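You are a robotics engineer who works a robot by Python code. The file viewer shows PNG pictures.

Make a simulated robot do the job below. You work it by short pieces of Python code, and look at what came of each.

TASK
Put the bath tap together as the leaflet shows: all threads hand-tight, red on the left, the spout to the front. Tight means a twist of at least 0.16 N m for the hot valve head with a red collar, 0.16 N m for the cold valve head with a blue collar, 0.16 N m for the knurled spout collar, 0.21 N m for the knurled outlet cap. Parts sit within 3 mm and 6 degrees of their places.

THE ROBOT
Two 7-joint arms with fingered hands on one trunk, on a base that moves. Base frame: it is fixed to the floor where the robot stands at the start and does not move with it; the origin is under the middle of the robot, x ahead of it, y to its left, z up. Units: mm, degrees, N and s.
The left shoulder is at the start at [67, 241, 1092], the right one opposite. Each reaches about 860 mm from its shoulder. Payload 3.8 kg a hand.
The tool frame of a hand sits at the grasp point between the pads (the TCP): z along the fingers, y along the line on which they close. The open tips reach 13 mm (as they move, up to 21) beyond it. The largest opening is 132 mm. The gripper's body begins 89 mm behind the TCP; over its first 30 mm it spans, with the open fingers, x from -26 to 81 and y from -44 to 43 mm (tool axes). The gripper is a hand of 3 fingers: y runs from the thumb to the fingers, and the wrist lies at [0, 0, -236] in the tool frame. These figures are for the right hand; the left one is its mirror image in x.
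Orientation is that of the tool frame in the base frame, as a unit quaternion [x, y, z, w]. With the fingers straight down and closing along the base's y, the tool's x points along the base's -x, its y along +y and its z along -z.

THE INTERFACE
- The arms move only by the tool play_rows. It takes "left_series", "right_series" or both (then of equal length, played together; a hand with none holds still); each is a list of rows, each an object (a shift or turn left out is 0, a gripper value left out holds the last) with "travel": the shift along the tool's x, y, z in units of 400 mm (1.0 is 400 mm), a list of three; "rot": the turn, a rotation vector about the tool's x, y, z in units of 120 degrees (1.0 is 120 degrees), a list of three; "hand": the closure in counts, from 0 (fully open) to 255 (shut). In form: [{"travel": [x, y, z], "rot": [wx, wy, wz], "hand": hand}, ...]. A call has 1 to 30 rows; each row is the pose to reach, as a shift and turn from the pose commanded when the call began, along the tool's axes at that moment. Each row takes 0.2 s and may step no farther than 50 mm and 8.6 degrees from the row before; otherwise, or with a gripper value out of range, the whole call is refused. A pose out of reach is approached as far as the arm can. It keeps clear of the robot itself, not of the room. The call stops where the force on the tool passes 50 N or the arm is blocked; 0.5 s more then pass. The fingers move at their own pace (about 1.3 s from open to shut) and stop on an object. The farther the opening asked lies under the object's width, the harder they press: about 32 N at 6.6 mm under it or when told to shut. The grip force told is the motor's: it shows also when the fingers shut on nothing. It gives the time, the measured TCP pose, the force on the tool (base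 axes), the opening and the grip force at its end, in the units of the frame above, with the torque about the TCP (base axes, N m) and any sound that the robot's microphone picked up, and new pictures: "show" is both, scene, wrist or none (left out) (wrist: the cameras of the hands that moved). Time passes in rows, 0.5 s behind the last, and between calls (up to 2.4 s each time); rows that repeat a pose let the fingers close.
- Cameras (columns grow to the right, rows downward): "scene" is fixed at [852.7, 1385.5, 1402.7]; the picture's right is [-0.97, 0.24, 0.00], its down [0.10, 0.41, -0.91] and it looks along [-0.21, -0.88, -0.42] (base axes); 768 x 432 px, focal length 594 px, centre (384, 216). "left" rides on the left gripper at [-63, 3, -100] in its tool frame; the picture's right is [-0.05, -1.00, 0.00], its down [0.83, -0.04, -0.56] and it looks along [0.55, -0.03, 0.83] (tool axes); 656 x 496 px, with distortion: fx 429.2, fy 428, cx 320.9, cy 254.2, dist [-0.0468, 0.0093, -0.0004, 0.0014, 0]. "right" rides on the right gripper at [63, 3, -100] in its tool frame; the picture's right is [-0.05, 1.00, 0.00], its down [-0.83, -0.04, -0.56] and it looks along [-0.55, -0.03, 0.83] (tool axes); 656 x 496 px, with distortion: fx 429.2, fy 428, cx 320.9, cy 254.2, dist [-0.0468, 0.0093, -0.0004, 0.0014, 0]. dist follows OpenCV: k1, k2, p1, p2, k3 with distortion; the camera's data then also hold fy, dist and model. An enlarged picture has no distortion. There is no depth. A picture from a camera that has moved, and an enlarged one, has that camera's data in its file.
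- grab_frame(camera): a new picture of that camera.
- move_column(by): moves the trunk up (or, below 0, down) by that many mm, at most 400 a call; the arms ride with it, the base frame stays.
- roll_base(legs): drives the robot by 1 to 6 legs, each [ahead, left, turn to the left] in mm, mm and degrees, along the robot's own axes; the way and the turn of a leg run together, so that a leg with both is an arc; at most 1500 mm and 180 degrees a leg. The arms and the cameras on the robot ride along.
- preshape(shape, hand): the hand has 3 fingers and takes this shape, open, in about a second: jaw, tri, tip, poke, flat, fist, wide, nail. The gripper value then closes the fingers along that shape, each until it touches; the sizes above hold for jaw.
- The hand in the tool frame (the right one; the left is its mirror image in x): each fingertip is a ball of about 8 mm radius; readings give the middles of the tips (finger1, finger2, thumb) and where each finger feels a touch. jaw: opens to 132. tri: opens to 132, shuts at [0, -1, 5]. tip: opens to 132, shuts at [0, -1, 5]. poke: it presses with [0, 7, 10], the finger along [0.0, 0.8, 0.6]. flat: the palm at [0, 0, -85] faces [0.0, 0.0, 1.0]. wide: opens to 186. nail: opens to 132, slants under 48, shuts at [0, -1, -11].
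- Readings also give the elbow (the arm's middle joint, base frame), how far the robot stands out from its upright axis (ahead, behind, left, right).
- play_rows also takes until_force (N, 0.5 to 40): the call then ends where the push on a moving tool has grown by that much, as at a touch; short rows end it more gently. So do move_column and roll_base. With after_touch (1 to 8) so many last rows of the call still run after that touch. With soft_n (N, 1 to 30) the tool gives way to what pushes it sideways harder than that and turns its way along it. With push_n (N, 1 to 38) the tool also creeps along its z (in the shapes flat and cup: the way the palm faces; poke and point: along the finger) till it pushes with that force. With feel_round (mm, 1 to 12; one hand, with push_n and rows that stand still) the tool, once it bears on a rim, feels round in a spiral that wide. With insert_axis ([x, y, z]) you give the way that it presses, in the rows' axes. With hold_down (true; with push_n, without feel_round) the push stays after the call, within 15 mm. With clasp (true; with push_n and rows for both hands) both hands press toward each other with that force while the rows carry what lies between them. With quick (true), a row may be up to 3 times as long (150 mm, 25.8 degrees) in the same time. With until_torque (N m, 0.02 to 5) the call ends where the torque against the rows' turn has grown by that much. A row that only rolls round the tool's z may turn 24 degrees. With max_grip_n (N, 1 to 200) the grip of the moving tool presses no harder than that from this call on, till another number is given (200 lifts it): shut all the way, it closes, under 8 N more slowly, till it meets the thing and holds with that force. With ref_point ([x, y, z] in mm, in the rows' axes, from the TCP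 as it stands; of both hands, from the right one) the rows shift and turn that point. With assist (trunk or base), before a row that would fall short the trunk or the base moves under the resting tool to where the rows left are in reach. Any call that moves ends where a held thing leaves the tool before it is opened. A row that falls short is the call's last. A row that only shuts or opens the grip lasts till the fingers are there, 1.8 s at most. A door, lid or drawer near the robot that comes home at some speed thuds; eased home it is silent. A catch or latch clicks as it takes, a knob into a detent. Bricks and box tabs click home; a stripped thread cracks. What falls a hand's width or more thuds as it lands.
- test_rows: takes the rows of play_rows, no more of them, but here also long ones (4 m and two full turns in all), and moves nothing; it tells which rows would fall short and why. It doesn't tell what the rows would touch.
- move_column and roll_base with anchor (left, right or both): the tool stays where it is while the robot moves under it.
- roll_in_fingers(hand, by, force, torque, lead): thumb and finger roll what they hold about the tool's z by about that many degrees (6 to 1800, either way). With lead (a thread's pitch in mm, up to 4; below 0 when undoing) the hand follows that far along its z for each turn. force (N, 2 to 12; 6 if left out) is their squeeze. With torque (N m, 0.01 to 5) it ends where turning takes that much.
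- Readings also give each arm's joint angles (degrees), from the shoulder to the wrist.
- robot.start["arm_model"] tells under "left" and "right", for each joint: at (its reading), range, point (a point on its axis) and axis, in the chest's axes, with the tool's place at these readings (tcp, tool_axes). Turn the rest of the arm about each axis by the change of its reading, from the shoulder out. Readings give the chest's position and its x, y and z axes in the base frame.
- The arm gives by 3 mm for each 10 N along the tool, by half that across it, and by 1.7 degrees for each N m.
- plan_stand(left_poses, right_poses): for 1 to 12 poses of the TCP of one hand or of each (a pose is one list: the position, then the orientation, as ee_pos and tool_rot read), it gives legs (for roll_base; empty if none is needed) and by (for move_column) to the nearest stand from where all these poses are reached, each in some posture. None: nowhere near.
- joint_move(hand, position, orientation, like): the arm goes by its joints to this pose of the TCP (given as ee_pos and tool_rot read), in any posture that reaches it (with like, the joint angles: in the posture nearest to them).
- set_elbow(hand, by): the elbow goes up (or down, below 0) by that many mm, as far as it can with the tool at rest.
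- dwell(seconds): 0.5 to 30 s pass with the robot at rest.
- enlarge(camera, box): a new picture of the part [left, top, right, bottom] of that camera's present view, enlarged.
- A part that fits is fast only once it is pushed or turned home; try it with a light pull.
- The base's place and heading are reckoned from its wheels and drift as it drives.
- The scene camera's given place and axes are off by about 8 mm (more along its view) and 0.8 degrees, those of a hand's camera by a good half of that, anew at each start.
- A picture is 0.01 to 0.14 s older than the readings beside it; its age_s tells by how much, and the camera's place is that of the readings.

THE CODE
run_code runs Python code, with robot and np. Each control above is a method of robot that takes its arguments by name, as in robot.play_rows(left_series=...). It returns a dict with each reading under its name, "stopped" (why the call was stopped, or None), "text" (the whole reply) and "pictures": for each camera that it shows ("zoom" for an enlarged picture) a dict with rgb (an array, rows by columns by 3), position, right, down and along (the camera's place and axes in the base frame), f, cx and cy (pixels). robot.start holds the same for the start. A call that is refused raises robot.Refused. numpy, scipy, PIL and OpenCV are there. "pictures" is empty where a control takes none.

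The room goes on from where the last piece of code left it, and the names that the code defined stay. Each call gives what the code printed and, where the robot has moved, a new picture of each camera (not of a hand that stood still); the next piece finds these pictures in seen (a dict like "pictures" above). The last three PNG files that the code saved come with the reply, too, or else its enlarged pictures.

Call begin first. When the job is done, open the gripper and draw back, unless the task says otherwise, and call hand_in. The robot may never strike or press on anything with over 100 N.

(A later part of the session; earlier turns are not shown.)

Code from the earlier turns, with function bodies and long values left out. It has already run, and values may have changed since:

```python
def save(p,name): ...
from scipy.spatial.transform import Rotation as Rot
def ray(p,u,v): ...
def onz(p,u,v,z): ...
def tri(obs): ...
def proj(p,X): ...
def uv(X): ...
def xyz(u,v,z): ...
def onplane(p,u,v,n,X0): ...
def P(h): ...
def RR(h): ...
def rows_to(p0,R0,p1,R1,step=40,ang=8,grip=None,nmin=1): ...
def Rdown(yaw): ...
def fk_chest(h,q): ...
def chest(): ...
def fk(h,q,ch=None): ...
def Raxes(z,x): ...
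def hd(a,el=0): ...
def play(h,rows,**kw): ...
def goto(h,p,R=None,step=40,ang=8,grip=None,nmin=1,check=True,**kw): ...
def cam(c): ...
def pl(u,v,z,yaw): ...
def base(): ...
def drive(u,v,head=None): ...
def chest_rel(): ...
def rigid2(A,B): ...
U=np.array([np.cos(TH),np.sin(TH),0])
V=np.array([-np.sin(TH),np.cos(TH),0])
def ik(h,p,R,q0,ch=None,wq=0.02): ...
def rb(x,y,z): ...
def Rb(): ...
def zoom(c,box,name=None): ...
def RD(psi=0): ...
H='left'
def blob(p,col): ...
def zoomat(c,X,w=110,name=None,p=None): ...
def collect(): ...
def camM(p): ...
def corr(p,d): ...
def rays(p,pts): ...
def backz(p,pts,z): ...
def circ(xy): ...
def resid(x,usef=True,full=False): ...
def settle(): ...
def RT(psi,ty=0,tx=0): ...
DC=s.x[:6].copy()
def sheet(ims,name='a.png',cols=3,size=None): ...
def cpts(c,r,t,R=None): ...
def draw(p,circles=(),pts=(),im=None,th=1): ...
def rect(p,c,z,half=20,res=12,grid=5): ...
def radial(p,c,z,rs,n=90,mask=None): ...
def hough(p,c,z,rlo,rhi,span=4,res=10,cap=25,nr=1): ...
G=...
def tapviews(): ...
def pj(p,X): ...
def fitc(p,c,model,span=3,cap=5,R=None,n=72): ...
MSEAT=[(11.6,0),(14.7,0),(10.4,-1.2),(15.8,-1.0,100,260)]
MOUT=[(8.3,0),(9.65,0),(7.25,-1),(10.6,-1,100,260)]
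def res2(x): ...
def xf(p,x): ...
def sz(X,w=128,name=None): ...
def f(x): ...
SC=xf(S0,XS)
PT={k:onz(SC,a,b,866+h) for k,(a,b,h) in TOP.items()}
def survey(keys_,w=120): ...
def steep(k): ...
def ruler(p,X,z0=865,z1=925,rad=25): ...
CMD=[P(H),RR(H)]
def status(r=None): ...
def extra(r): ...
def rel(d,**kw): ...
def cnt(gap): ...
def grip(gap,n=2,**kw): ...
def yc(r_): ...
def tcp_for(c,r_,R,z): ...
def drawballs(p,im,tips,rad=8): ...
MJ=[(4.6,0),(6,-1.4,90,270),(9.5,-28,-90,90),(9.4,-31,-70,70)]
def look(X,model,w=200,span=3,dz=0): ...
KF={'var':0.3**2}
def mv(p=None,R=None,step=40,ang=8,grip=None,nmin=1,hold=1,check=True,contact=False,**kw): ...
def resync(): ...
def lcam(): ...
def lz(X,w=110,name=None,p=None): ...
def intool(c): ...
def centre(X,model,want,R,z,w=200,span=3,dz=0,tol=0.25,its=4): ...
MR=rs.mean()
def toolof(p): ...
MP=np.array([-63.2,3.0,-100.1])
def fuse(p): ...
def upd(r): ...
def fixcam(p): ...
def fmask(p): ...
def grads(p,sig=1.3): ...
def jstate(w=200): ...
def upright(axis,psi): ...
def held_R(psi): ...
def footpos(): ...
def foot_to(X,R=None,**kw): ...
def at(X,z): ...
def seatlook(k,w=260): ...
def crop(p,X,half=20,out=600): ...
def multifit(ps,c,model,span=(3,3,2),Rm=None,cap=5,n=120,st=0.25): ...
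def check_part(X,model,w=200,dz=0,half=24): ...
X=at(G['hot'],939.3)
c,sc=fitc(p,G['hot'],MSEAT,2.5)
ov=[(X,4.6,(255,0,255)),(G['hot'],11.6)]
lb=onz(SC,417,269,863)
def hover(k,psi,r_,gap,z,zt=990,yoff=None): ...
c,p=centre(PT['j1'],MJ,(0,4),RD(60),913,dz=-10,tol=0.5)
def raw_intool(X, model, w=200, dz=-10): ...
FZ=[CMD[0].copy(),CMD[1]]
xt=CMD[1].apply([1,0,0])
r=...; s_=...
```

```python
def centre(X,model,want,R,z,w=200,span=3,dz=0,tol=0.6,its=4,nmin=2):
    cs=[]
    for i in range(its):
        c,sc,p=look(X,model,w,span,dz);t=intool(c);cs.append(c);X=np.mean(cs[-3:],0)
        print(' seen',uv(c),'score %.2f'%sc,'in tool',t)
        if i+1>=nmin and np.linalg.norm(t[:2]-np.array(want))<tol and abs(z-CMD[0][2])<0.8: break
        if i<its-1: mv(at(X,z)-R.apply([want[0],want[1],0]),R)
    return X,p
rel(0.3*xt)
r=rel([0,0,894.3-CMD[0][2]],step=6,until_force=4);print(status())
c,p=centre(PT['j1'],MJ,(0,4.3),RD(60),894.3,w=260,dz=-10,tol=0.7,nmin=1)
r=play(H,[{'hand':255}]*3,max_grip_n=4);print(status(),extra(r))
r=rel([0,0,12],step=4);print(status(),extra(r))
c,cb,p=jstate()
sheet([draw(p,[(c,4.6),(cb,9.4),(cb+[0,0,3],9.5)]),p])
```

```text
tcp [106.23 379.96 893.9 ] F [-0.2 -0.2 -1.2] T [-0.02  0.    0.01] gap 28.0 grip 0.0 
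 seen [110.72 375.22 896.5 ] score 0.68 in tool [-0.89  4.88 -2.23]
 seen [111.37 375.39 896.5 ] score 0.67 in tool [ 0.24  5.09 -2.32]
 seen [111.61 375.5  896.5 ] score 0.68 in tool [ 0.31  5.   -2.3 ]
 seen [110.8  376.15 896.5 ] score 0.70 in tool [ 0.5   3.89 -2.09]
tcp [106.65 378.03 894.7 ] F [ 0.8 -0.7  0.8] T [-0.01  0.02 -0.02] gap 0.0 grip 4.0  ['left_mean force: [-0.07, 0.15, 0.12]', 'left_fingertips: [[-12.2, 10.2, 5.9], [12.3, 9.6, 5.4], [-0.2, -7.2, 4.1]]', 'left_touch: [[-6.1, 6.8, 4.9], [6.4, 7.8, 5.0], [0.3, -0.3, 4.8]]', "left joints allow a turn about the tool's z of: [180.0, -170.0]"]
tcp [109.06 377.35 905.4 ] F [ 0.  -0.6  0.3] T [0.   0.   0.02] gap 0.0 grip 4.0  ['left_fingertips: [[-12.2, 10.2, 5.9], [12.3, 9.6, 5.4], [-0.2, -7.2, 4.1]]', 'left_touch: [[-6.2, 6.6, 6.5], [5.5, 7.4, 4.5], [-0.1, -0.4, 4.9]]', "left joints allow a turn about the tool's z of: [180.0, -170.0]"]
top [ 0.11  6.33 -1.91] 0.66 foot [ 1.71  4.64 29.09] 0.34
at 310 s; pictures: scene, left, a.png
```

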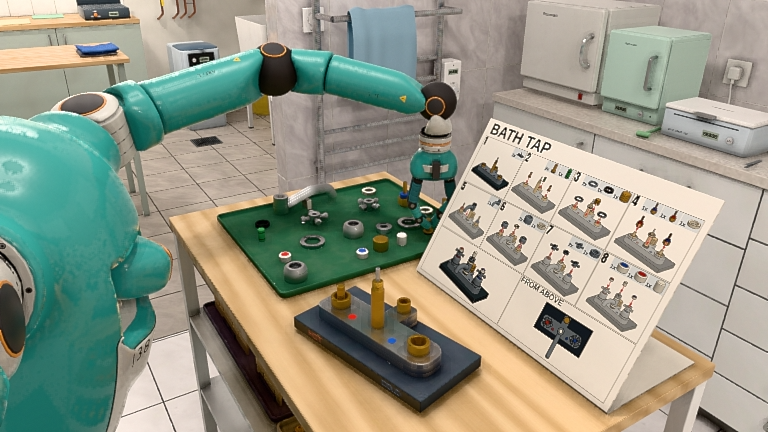

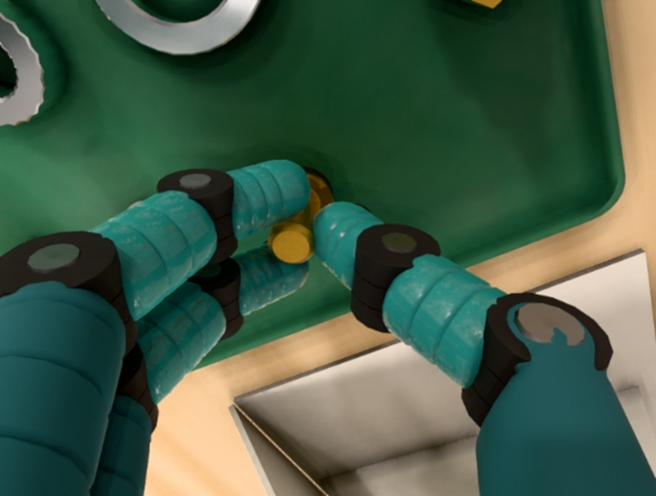

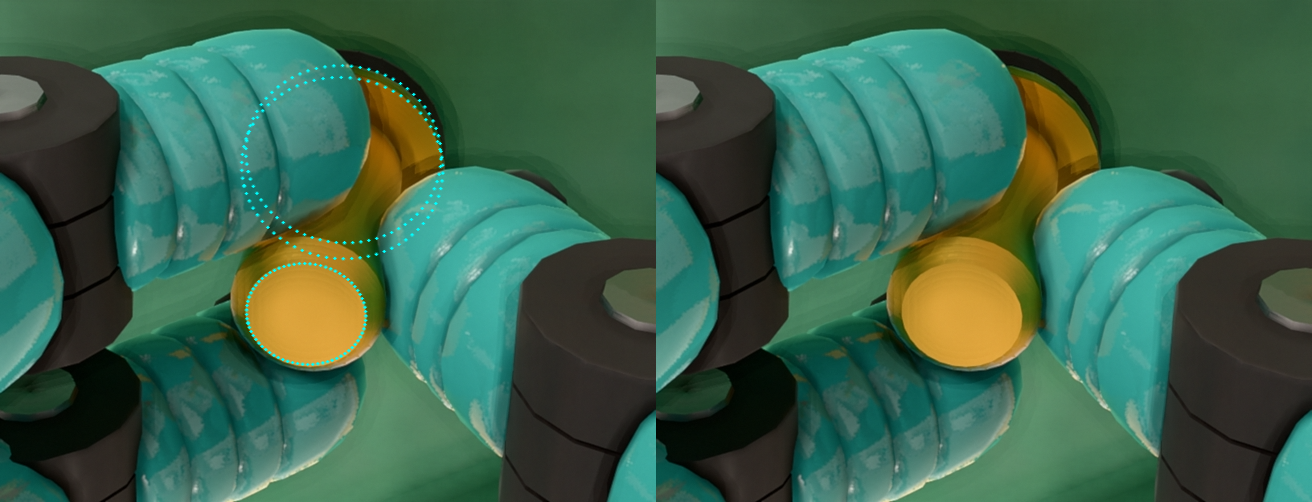

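```python
HELD=dict(foot=np.array([0.2,4.6,27.8]),top=np.array([0.11,6.33,-2.1]))
foot_to(at(footpos(),960),step=15)
foot_to(xyz(280,370,1000),RD(20),step=30)
foot_to(xyz(345,540,1025),held_R(-20),step=30)
foot_to(at(G['cold'],1025),held_R(-31),step=30)
r=foot_to(at(G['cold'],927),step=15);print(status(),extra(r))
def darkimg(p,thr=45):
    q=dict(p);q.pop('gx',None);q.pop('gy',None);im=p['rgb'].astype(np.float32)
    d=np.clip((thr*1.4-im.max(2))/(0.8*thr),0,1)*255;q['rgb']=np.dstack([d]*3);q['nomask']=True;return q
MF=[(9.5,3.5,-85,85),(9.3,0.2,-80,80)]
def jfit(k):
    m=MOUT if k=='out' else MSEAT
    p=lz(G[k]+[0,0,4],230);c,sc=fitc(p,G[k],m,2.5);p['position']=p['position']+(G[k]-c)
    s_=sz(G[k]+[0,0,10]);f0=footpos()+(G[k]-c)
    a=crop(s_,G[k]+[0,0,4],20);b=crop(p,G[k]+[0,0,4],20)
    f_,s2=multifit([darkimg(a),darkimg(b)],f0,[MF,MF],span=(2,2,3),cap=20)
    print('seat',uv(c),'%.2f'%sc,'model foot-seat',uv(f0)-uv(G[k]),'seen',uv(f_)-uv(G[k]),'%.2f'%s2)
    ov=[(f_+[0,0,0.2],9.3,(255,0,255)),(f_+[0,0,3.5],9.5,(255,0,255)),(G[k],11.6)]
    sheet([draw(a,ov),draw(b,ov)]);return f_-G[k],f0-G[k]
e,e0=jfit('cold')
```

```text
tcp [362.55 701.95 956.1 ] F [-0.3 -0.2  0.6] T [ 0.02  0.01 -0.02] gap 0.0 grip 4.2  ['left_fingertips: [[-12.2, 10.2, 5.9], [12.3, 9.6, 5.4], [-0.2, -7.2, 4.1]]', 'left_touch: [[-6.1, 6.6, 5.3], [5.6, 7.6, 4.8], [0.8, 0.3, 5.1]]', "left joints allow a turn about the tool's z of: [140.0, -230.0]"]
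seat [361.81 698.7  922.71] 0.27 model foot-seat [-2.26 -2.38  5.14] seen [-2.93 -1.63  6.39] 0.42
at 319 s; pictures: scene, left, a.png
```

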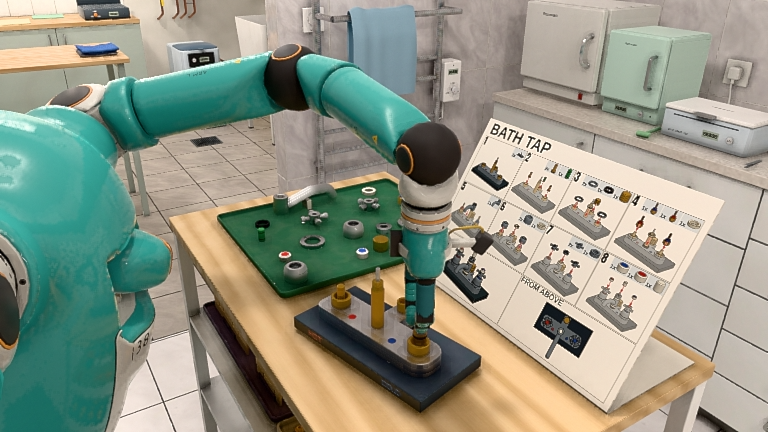

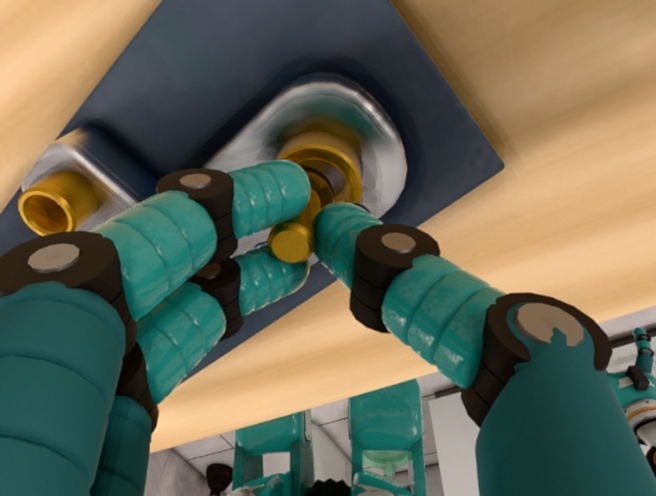

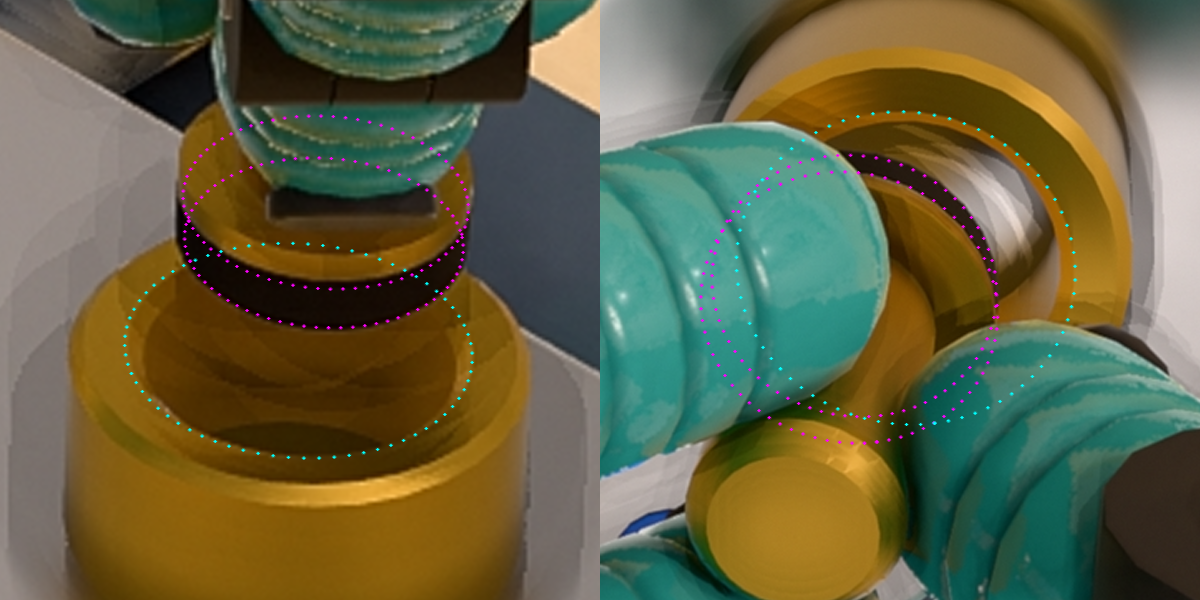

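```python
MF=[(9.7,4.0,-85,85),(9.5,0.2,-80,80)]
rel([-e[0],-e[1],-3]);e,e0=jfit('cold')
rel([-0.6*e[0],-0.6*e[1],1.5-e[2]]);e,e0=jfit('cold')
if np.linalg.norm(e[:2])>0.5:
    rel([-0.6*e[0],-0.6*e[1],0]);e,e0=jfit('cold')
r=rel([-0.4*e[0],-0.4*e[1],-7],step=1,until_force=2);print(status(),uv(footpos()))
s_=sz(G['cold']+[0,0,10]);p=lz(G['cold']+[0,0,10],260)
sheet([crop(s_,G['cold']+[0,0,2],22),crop(p,G['cold']+[0,0,8],24)],'b.png')
```

```text
seat [361.95 698.08 922.71] 0.31 model foot-seat [ 0.36 -0.47  2.32] seen [-0.25  0.06  3.39] 0.52
seat [361.86 697.51 922.71] 0.28 model foot-seat [0.92 0.09 0.58] seen [0.03 0.78 2.14] 0.54
seat [361.49 696.94 922.71] 0.30 model foot-seat [1.59 0.4  0.49] seen [0.91 0.95 1.55] 0.57
tcp [368.79 704.96 949.6 ] F [-0.1 -0.8  0.7] T [ 0.03 -0.03 -0.01] gap 0.0 grip 3.4 STOP: stopped in row 4 (left hand): the force on the tool changed by as much as was asked; the commanded pose now lies on the row's line, as far along as the tool got [365.63 699.53 922.13]
at 322 s; pictures: scene, left, a.png, b.png
```

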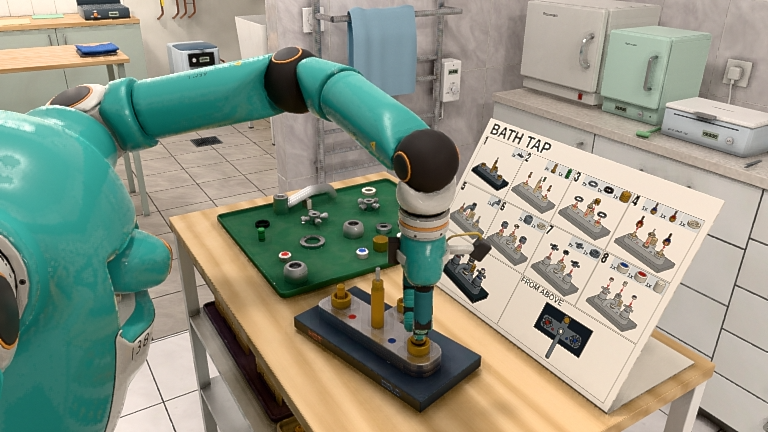

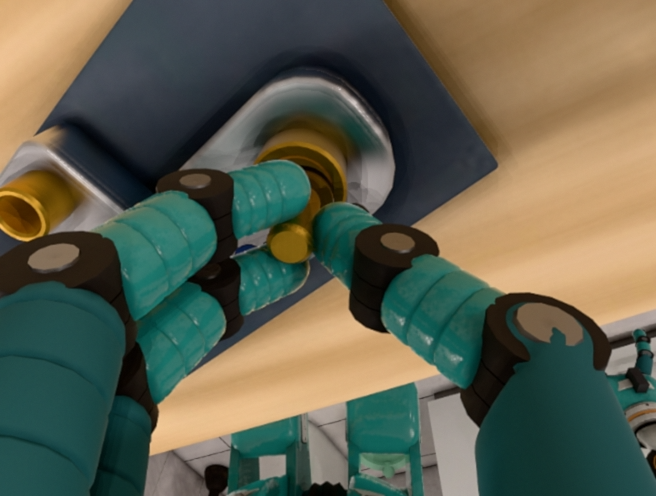

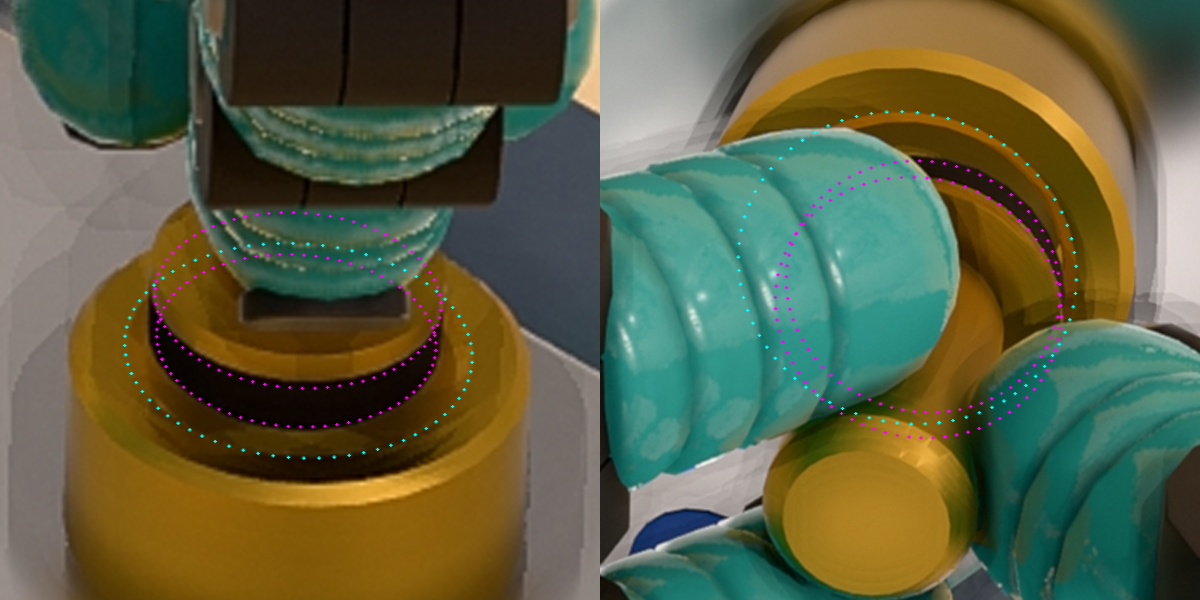

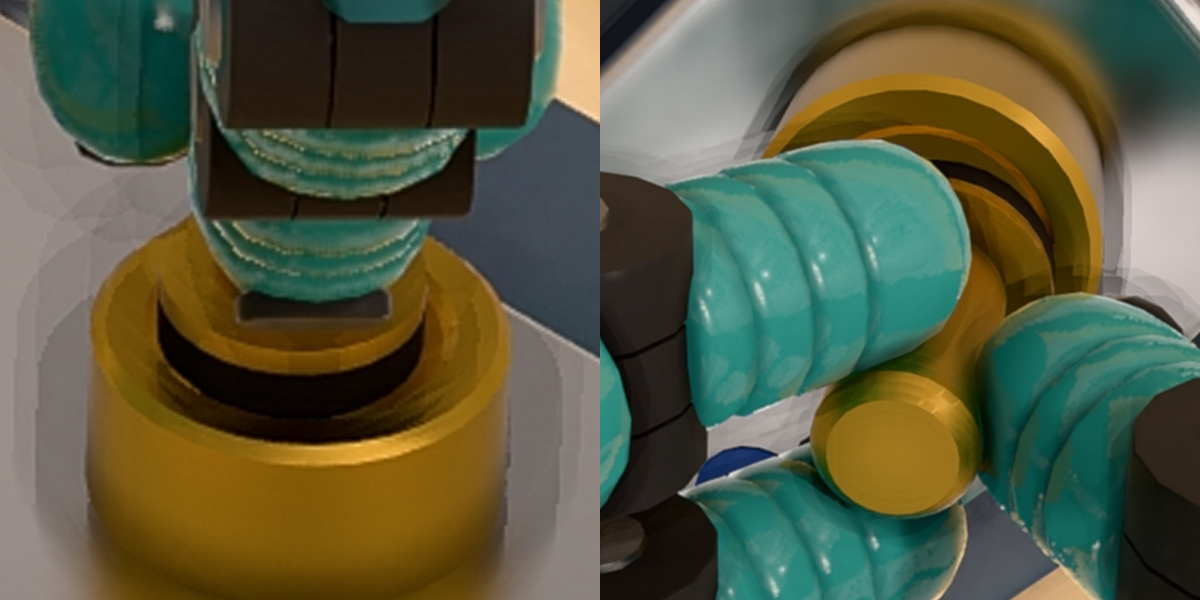

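```python
e,e0=jfit('cold')
rel([0,0,2.5]);e,e0=jfit('cold')
for i in range(2):
    r=upd(robot.dwell(seconds=1.5));print(status());e,e0=jfit('cold')
```

```text
seat [362.34 698.21 922.71] 0.30 model foot-seat [ 2.65  0.63 -1.47] seen [1.64 1.36 0.03] 0.53
seat [362.37 697.63 922.71] 0.32 model foot-seat [2.56 0.84 0.86] seen [1.97 1.23 1.73] 0.57
tcp [367.47 703.5  950.7 ] F [-0.8 -1.1 -0.6] T [ 0.03 -0.01  0.02] gap 0.0 grip 4.2 
seat [362.55 697.57 922.71] 0.32 model foot-seat [2.41 0.82 0.91] seen [1.75 1.24 1.85] 0.56
tcp [367.6  703.56 950.6 ] F [ 0.2 -0.5  0.2] T [-0.03 -0.01  0.01] gap 0.0 grip 3.7 
seat [362.58 697.59 922.71] 0.33 model foot-seat [2.38 0.76 0.94] seen [1.78 1.15 1.75] 0.55
at 326 s; pictures: scene, a.png
```

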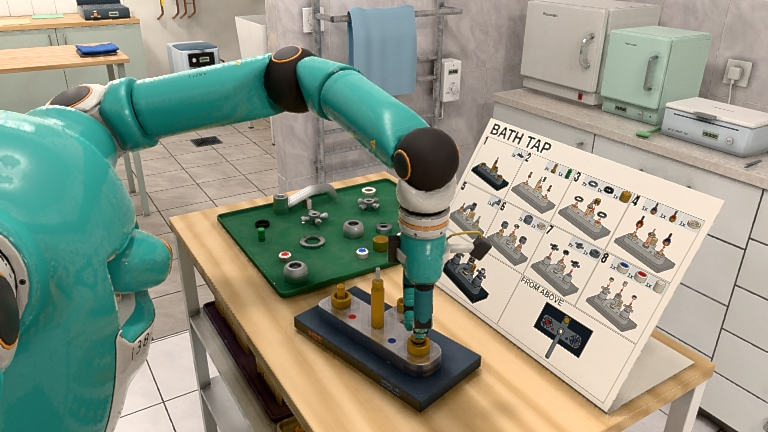

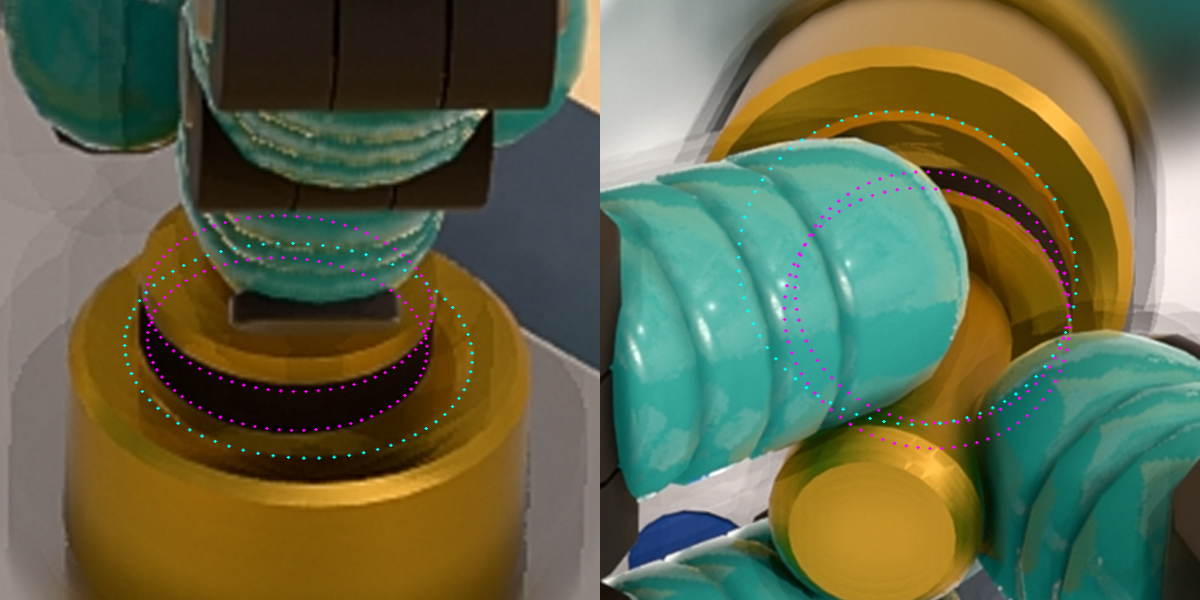

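```python
rel([-e[0],-e[1],0]);settle();e,e0=jfit('cold')
if np.linalg.norm(e[:2])>0.5:
    rel([-0.7*e[0],-0.7*e[1],0]);settle();e,e0=jfit('cold')
r=rel([-0.4*e[0],-0.4*e[1],-7],step=1,until_force=2);print(status(),uv(footpos()))
if not r['stopped']:
    r=rel([0,0,-11],step=1,until_force=2);print(status(),uv(footpos()))
s_=sz(G['cold']+[0,0,10]);p=lz(G['cold']+[0,0,10],260)
sheet([crop(s_,G['cold']+[0,0,2],22),crop(p,G['cold']+[0,0,8],24)],'b.png')
```

```text
seat [362.75 698.39 922.71] 0.29 model foot-seat [ 0.13 -1.21  0.77] seen [-0.52 -0.79  1.71] 0.55
seat [362.63 698.3  922.71] 0.29 model foot-seat [ 0.56 -0.34  0.76] seen [-0.09  0.07  1.63] 0.54
tcp [366.36 703.65 943.6 ] F [ 0.4 -0.2  0. ] T [-0.01  0.    0.  ] gap 0.0 grip 4.0  [363.22 697.97 916.42]
tcp [365.42 703.64 935.8 ] F [0.1 0.6 0.3] T [-0.03 -0.01  0.01] gap 0.0 grip 3.6 STOP: stopped in row 10 (left hand): the force on the tool changed by as much as was asked; the commanded pose now lies on the row's line, as far along as the tool got [362.25 698.21 908.33]
at 333 s; pictures: scene, left, a.png, b.png
```

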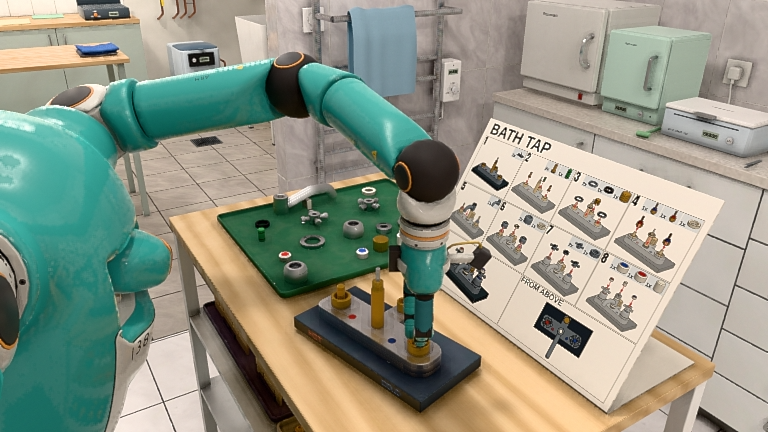

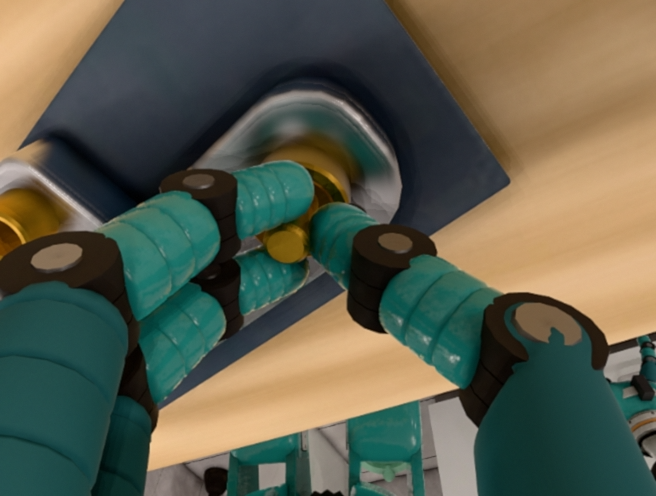

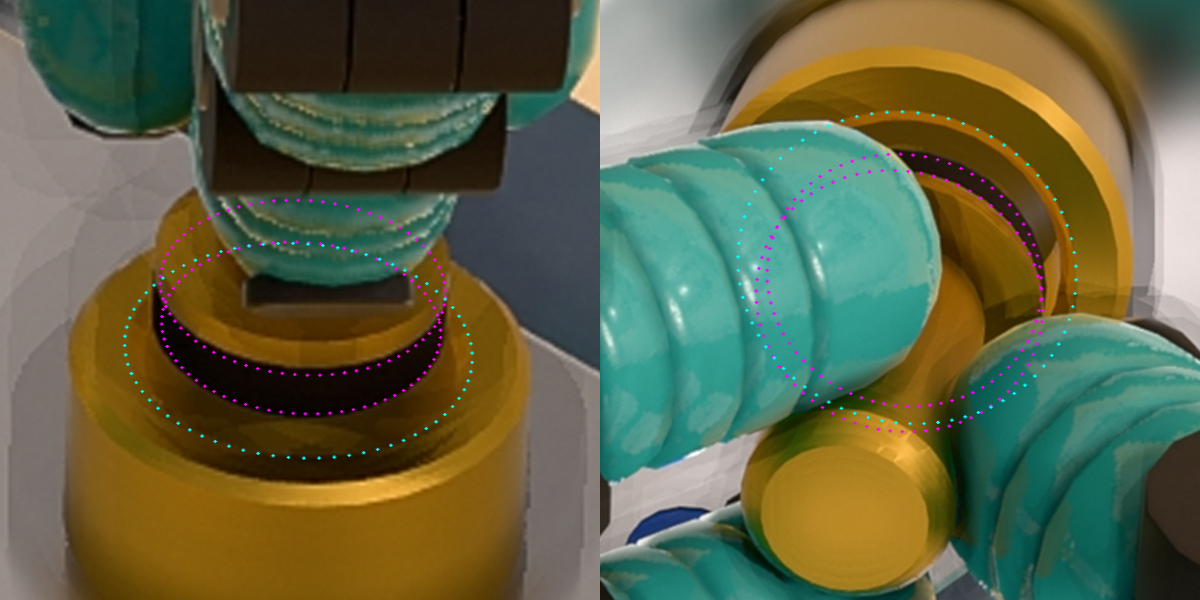

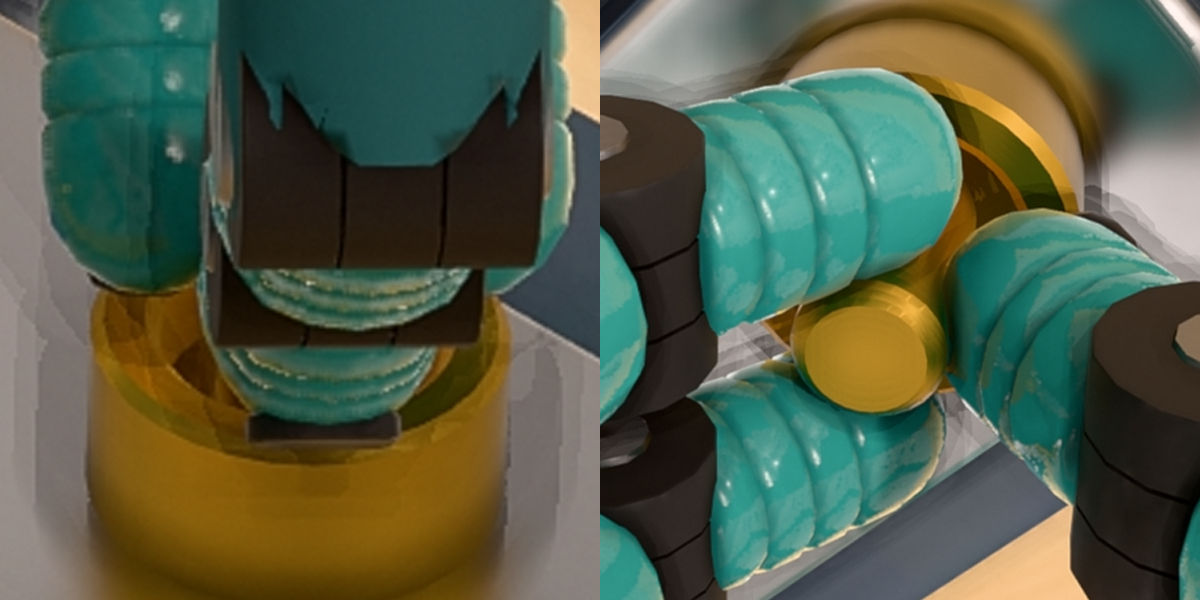

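```python
r=rel([0,0,0.8])
for g in (245,235,225,205):
    r=play(H,[{'hand':g}]*2)
r=rel([0,0,40],step=10)
X=at(G['cold'],939.5);p=lz(X-[0,0,10],220);s_=sz(X-[0,0,10])
c,sc=fitc(p,G['cold'],MSEAT,2.5);p['position']=p['position']+(G['cold']-c);print(uv(c),sc)
ov=[(X,4.6,(255,0,255)),(G['cold'],11.6)]
sheet([draw(crop(s_,X-[0,0,12],24),ov),draw(crop(p,X-[0,0,12],24),ov)],'b.png')
def calm(t=2.0):
    r=upd(robot.dwell(seconds=t));KF['var']+=1.0
    K=KF['var']/(KF['var']+0.65**2);CMD[0]=CMD[0]+K*(P(H)-CMD[0]);KF['var']*=1-K
    CMD[1]=CMD[1]*Rot.from_rotvec(0.7*(CMD[1].inv()*RR(H)).as_rotvec());return r
rel([0,0,1045-CMD[0][2]],step=25)
mv(xyz(340,400,1045),RD(-20))
r=hover('green',-20,6.6,26,910);calm();print(status(),r['left_joint angles'])
MG=[(6.6,-1.5,90,270),(5.2,0),(6.6,-24.5,-80,80)]
c,sc,p=look(PT['green'],MG,160,dz=-10);print(uv(c),sc)
sheet([draw(p,[(c+[0,0,m[1]],m[0]) for m in MG]),p])
```

```text
[361.58 698.87 922.71] 0.5131796899253028
tcp [396.48 216.24 910.8 ] F [0.4 0.5 0.2] T [ 0.    0.05 -0.02] gap 23.9 grip 0.0  [105.7, 114.8, -92.9, 140.0, -83.4, 73.6, -43.6]
[398.85 214.45 891.  ] 0.5048682503842595
at 347 s; pictures: scene, left, b.png, a.png
```

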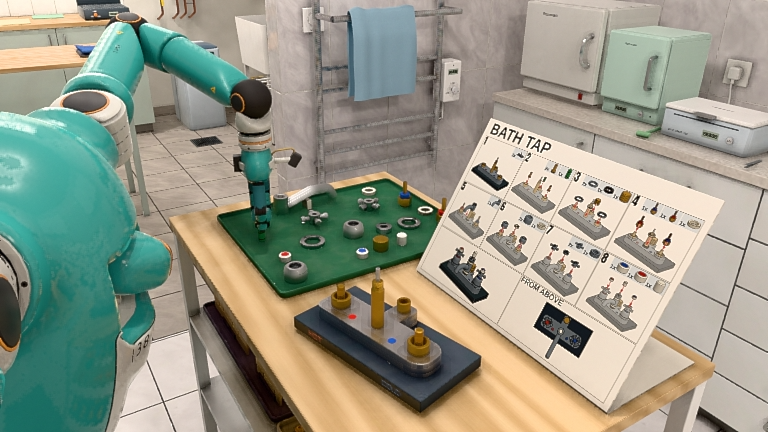

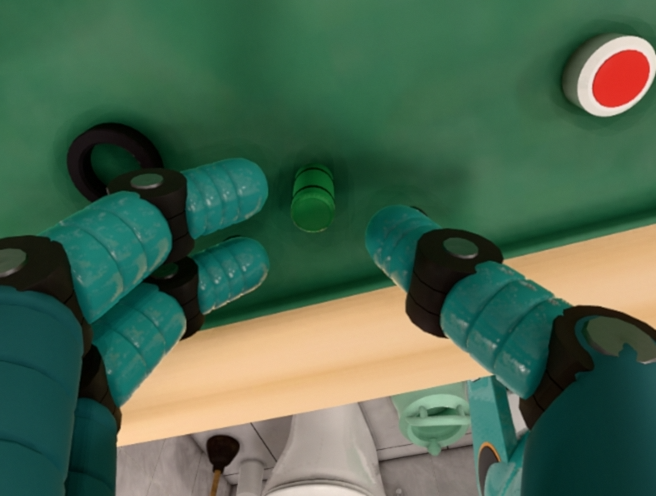

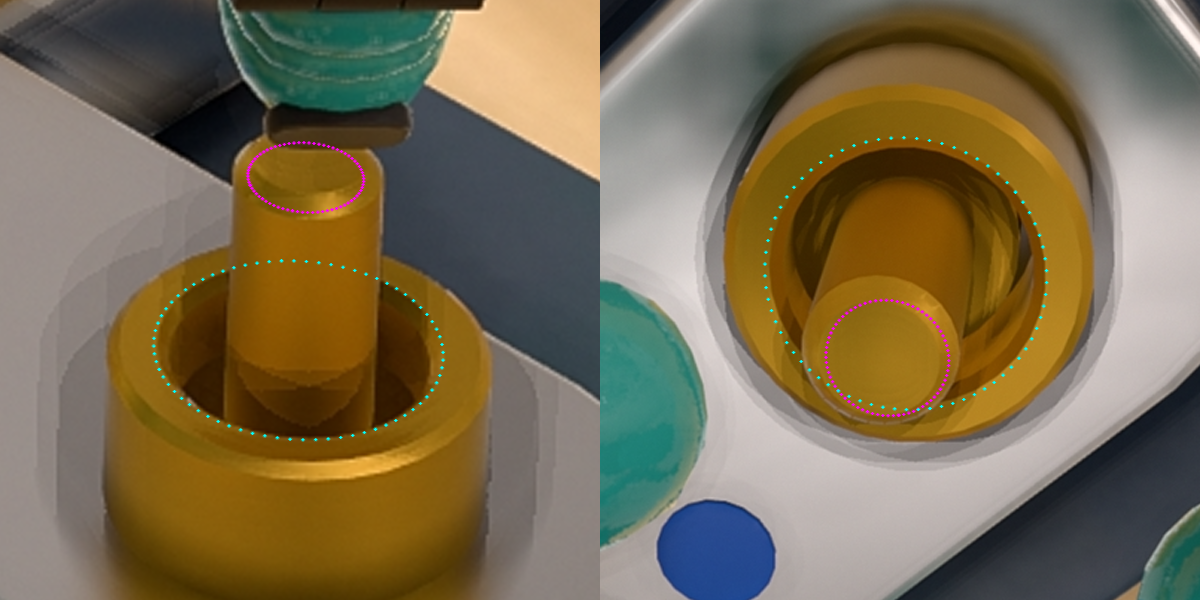

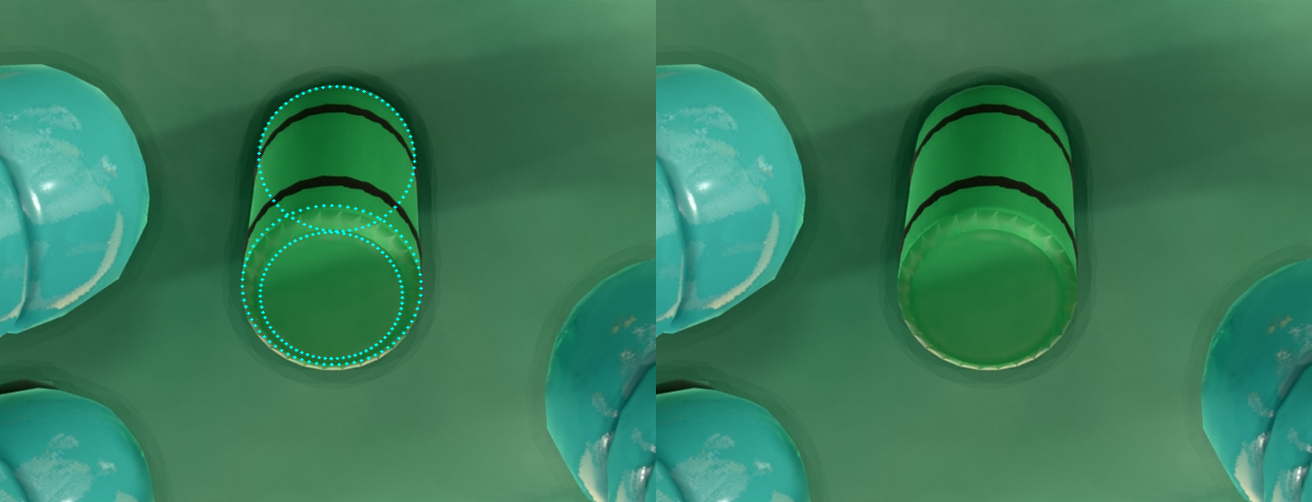

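```python
MG=[(6.6,-1.2,90,270),(5.3,0),(6.6,-24.2,-70,70)]
PT['green']=c;R=RD(-20)
c,p=centre(PT['green'],MG,(0,3.8),R,908,w=180,dz=-10,its=3)
PT['green']=c
r=mv(at(c,891.8)-R.apply([0,3.8,0]),R,step=5,until_force=3);print(status());settle()
c,p=centre(PT['green'],MG,(0,3.8),R,891.8,w=220,dz=-10,tol=0.7,nmin=1)
zg=CMD[0][2]
r=play(H,[{'hand':255}]*3,max_grip_n=4);print(status(),extra(r))
r=rel([0,0,10],step=4);print(status(),extra(r))
def toolR(): return (CMD[1]*Rot.from_euler('x',180,degrees=True)).as_matrix()
ct=CMD[0]+CMD[1].apply([0,4,zg-891]);p=lz(ct-[0,0,8],170)
c,sc=fitc(p,ct,MG[:2],R=toolR());print(intool(c),sc)
s_=sz(c-[0,0,12]);ov=[(c,5.3),(c-[0,0,6],6.6),(c-[0,0,20],6.6),(c-[0,0,24.2],6.6)]
sheet([draw(crop(p,c-[0,0,10],17),ov),crop(p,c-[0,0,10],17),draw(crop(s_,c-[0,0,14],20),ov)])
```

```text
seen [398.66 214.45 891.  ] score 0.52 in tool [ 2.34  1.3  20.44]
 seen [399.33 214.07 891.  ] score 0.50 in tool [ 1.08  3.85 16.92]
 seen [398.96 214.24 891.  ] score 0.51 in tool [-0.04  3.74 16.43]
tcp [400.26 218.15 891.2 ] F [ 0.8 -0.1  0.6] T [ 0.   -0.03 -0.01] gap 23.9 grip 0.0 
 seen [399.61 213.95 891.  ] score 0.58 in tool [0.78 4.02 0.72]
 seen [399.15 213.5  891.  ] score 0.54 in tool [-0.21  4.72  1.04]
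 seen [398.82 214.92 891.  ] score 0.58 in tool [-0.94  2.92  0.88]
 seen [398.99 213.97 891.  ] score 0.56 in tool [-0.18  4.14  0.88]
tcp [400.99 219.07 892.1 ] F [ 0.  -0.1  0.4] T [0.   0.   0.01] gap 3.1 grip 3.4  ['left_mean force: [-0.23, 0.14, 0.41]', 'left_fingertips: [[-11.3, 8.7, 5.0], [12.0, 8.2, 4.9], [0.2, -10.9, 4.7]]', 'left_touch: [[-6.2, 6.1, 4.8], [5.7, 5.4, 5.6], [0.4, -3.8, 4.1]]', "left joints allow a turn about the tool's z of: [130.0, -210.0]"]
tcp [401.66 217.91 900.  ] F [ 0.3 -0.2  0.2] T [ 0.   -0.01 -0.05] gap 2.8 grip 4.4  ['left_fingertips: [[-11.3, 8.7, 5.0], [12.0, 8.2, 4.9], [0.2, -10.9, 4.7]]', 'left_touch: [[-5.4, 6.2, 4.8], [6.0, 6.0, 5.1], [-0.9, -3.8, 3.9]]', "left joints allow a turn about the tool's z of: [130.0, -210.0]"]
[0.32 2.6  0.89] 0.45282916416854707
at 354 s; pictures: scene, left, a.png
```

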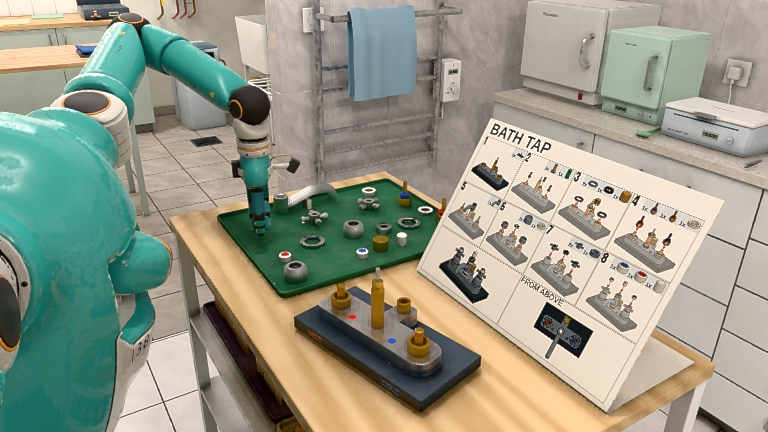

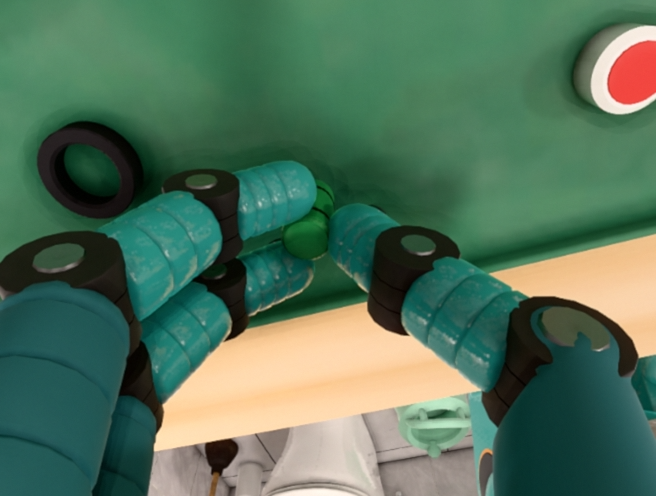

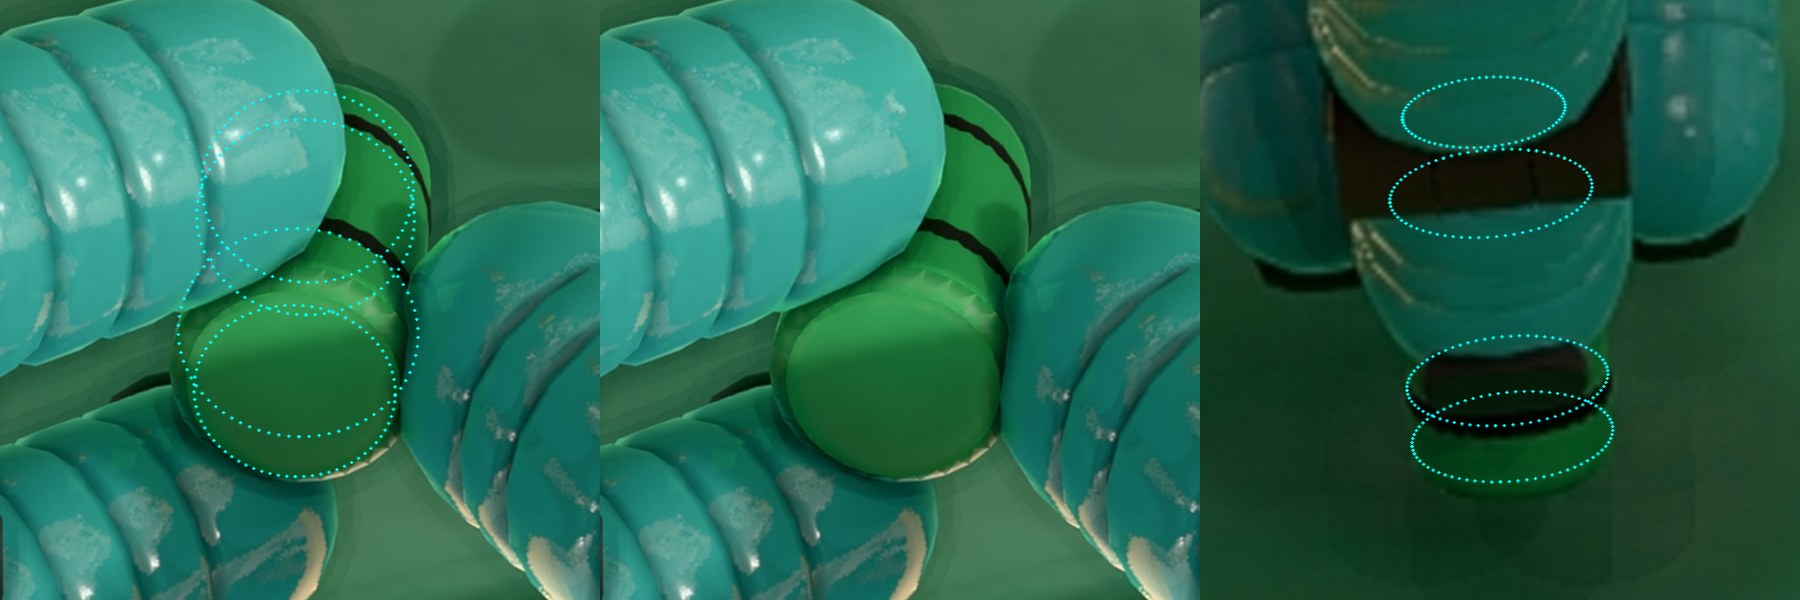

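```python
HELD=dict(foot=np.array([0.0,1.7,25.7]),top=np.array([0.0,2.8,0.9]))
foot_to(at(footpos(),960),step=15)
foot_to(xyz(320,450,1000),held_R(0),step=30)
foot_to(at(G['out'],1000)-5*U,held_R(0),step=30)
foot_to(at(G['out'],945),step=15)
calm();r=foot_to(at(G['out'],929),step=8);calm(1);print(status())
def tgtfit(k,p):
    m=MOUT if k=='out' else MSEAT
    c,sc=fitc(p,G[k],m,2.5);p['position']=p['position']+(G[k]-c);return c,sc
def pfit(k,mod,mod2=None,dark=False,w=230,half=18,span=(2,2,2.5),up=4):
    p=lz(G[k]+[0,0,up],w);c,sc=tgtfit(k,p)
    s_=sz(G[k]+[0,0,10]);f0=footpos()+(G[k]-c)
    a=crop(s_,G[k]+[0,0,up],half);b=crop(p,G[k]+[0,0,up],half);mod2=mod2 or mod
    f_,s2=multifit([darkimg(a),darkimg(b)] if dark else [a,b],f0,[mod,mod2],span=span,cap=20 if dark else 4)
    print('target',uv(c),'%.2f'%sc,'model foot-target',uv(f0)-uv(G[k]),'seen',uv(f_)-uv(G[k]),'%.2f'%s2)
    rr=[(G[k],8.3 if k=='out' else 11.6)]
    sheet([draw(a,[(f_+[0,0,m[1]],m[0],(255,0,255)) for m in mod]+rr),draw(b,[(f_+[0,0,m[1]],m[0],(255,0,255)) for m in mod2]+rr),a,b],cols=2);return f_-G[k],f0-G[k]
MGF=[(6.6,4.3,-85,85),(6.6,5.4,-85,85),(6.6,0.8,-85,85)]
e,e0=pfit('out',MGF,half=15)
```

```text
tcp [326.94 614.81 952.6 ] F [-0.1 -0.6  0. ] T [ 0.01 -0.02 -0.04] gap 2.4 grip 3.6 
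target [326.63 611.79 924.38] 0.30 model foot-target [ 0.34 -0.49  2.57] seen [-1.73 -0.4   2.32] 0.38
at 365 s; pictures: scene, left, a.png
```

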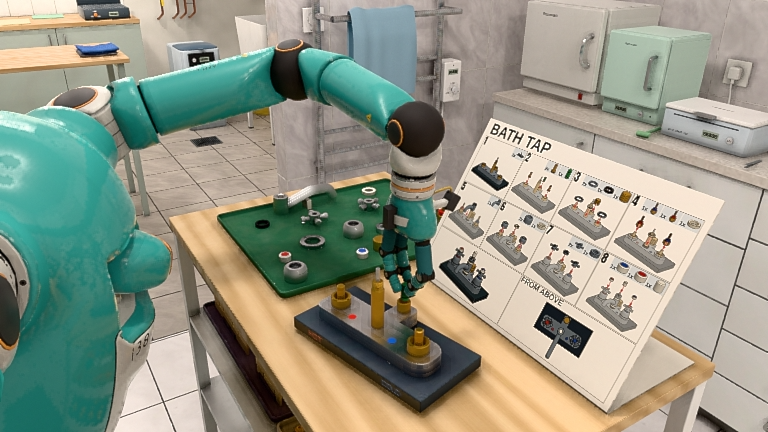

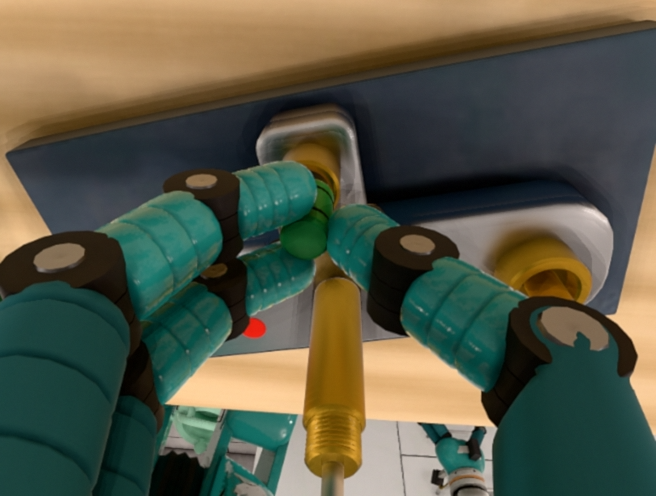

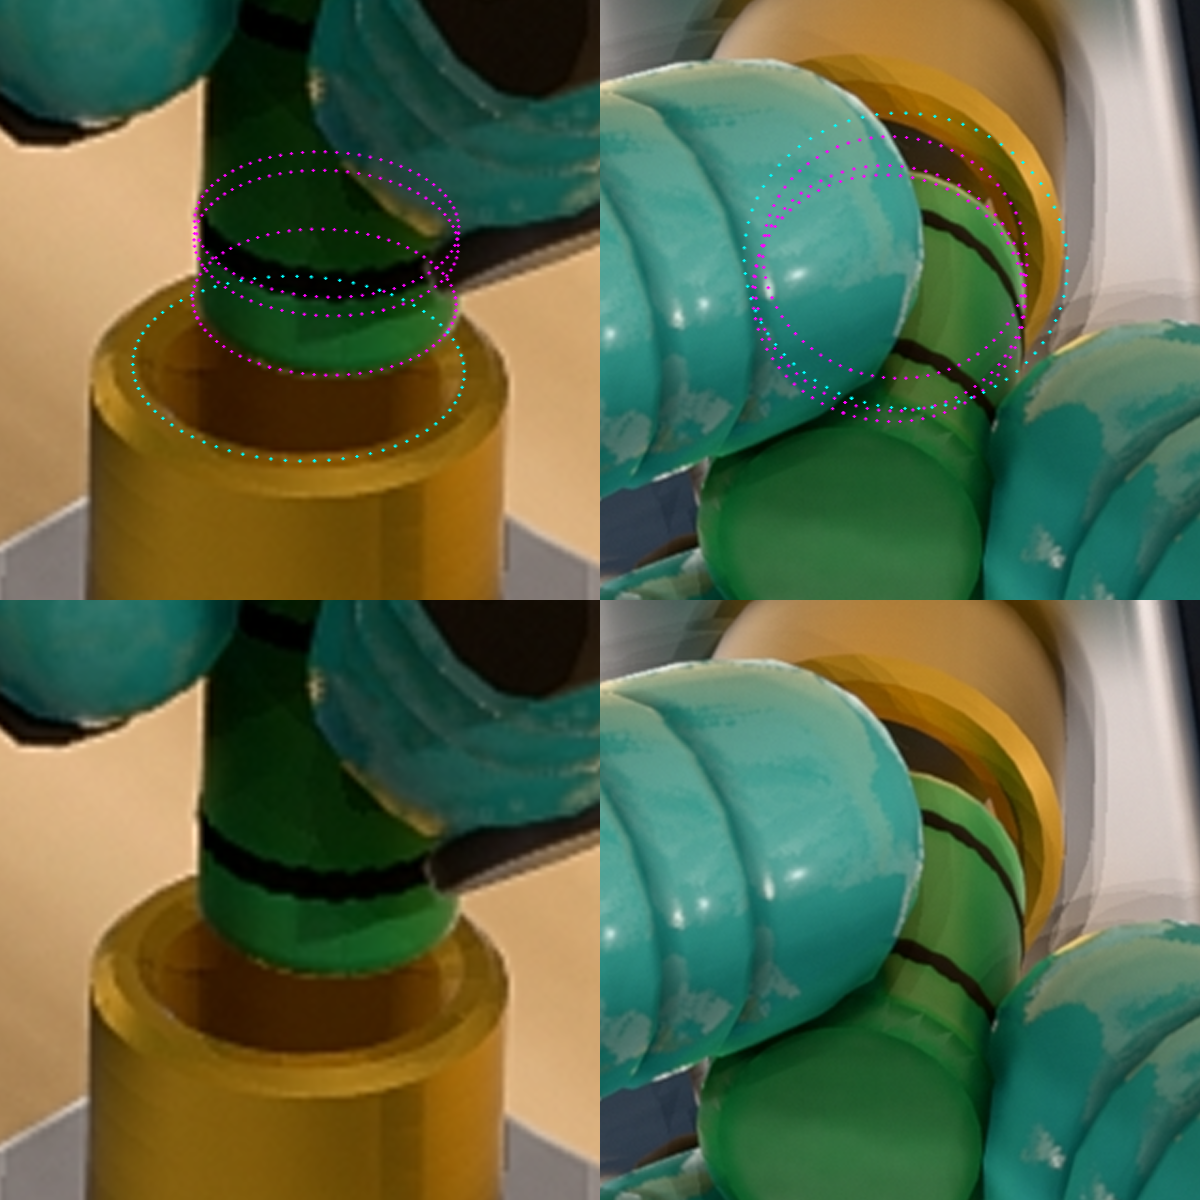

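```python
def overlay(k,mod,rings,w=230,half=15,up=4,name='a.png',X=None):
    X=G[k] if X is None else X
    p=lz(X+[0,0,up],w);s_=sz(X+[0,0,10]);f_=footpos()
    a=crop(s_,X+[0,0,up],half);b=crop(p,X+[0,0,up],half)
    ov=[(f_+[0,0,m[1]],m[0],(255,0,255)) for m in mod]+[(X+[0,0,m[1]],m[0]) for m in rings]
    print('foot-target',uv(f_)-uv(X));sheet([draw(a,ov),draw(b,ov)],name)
r=foot_to(at(G['out'],926.5));settle();r=foot_to(at(G['out'],926.0));calm(0.5);lcam()
overlay('out',[(6.6,0.8),(6.6,5)],[(9.65,0),(10.5,-1)])
```

```text
foot-target [ 0.24 -1.3   1.49]
at 367 s; pictures: scene, left, a.png
```

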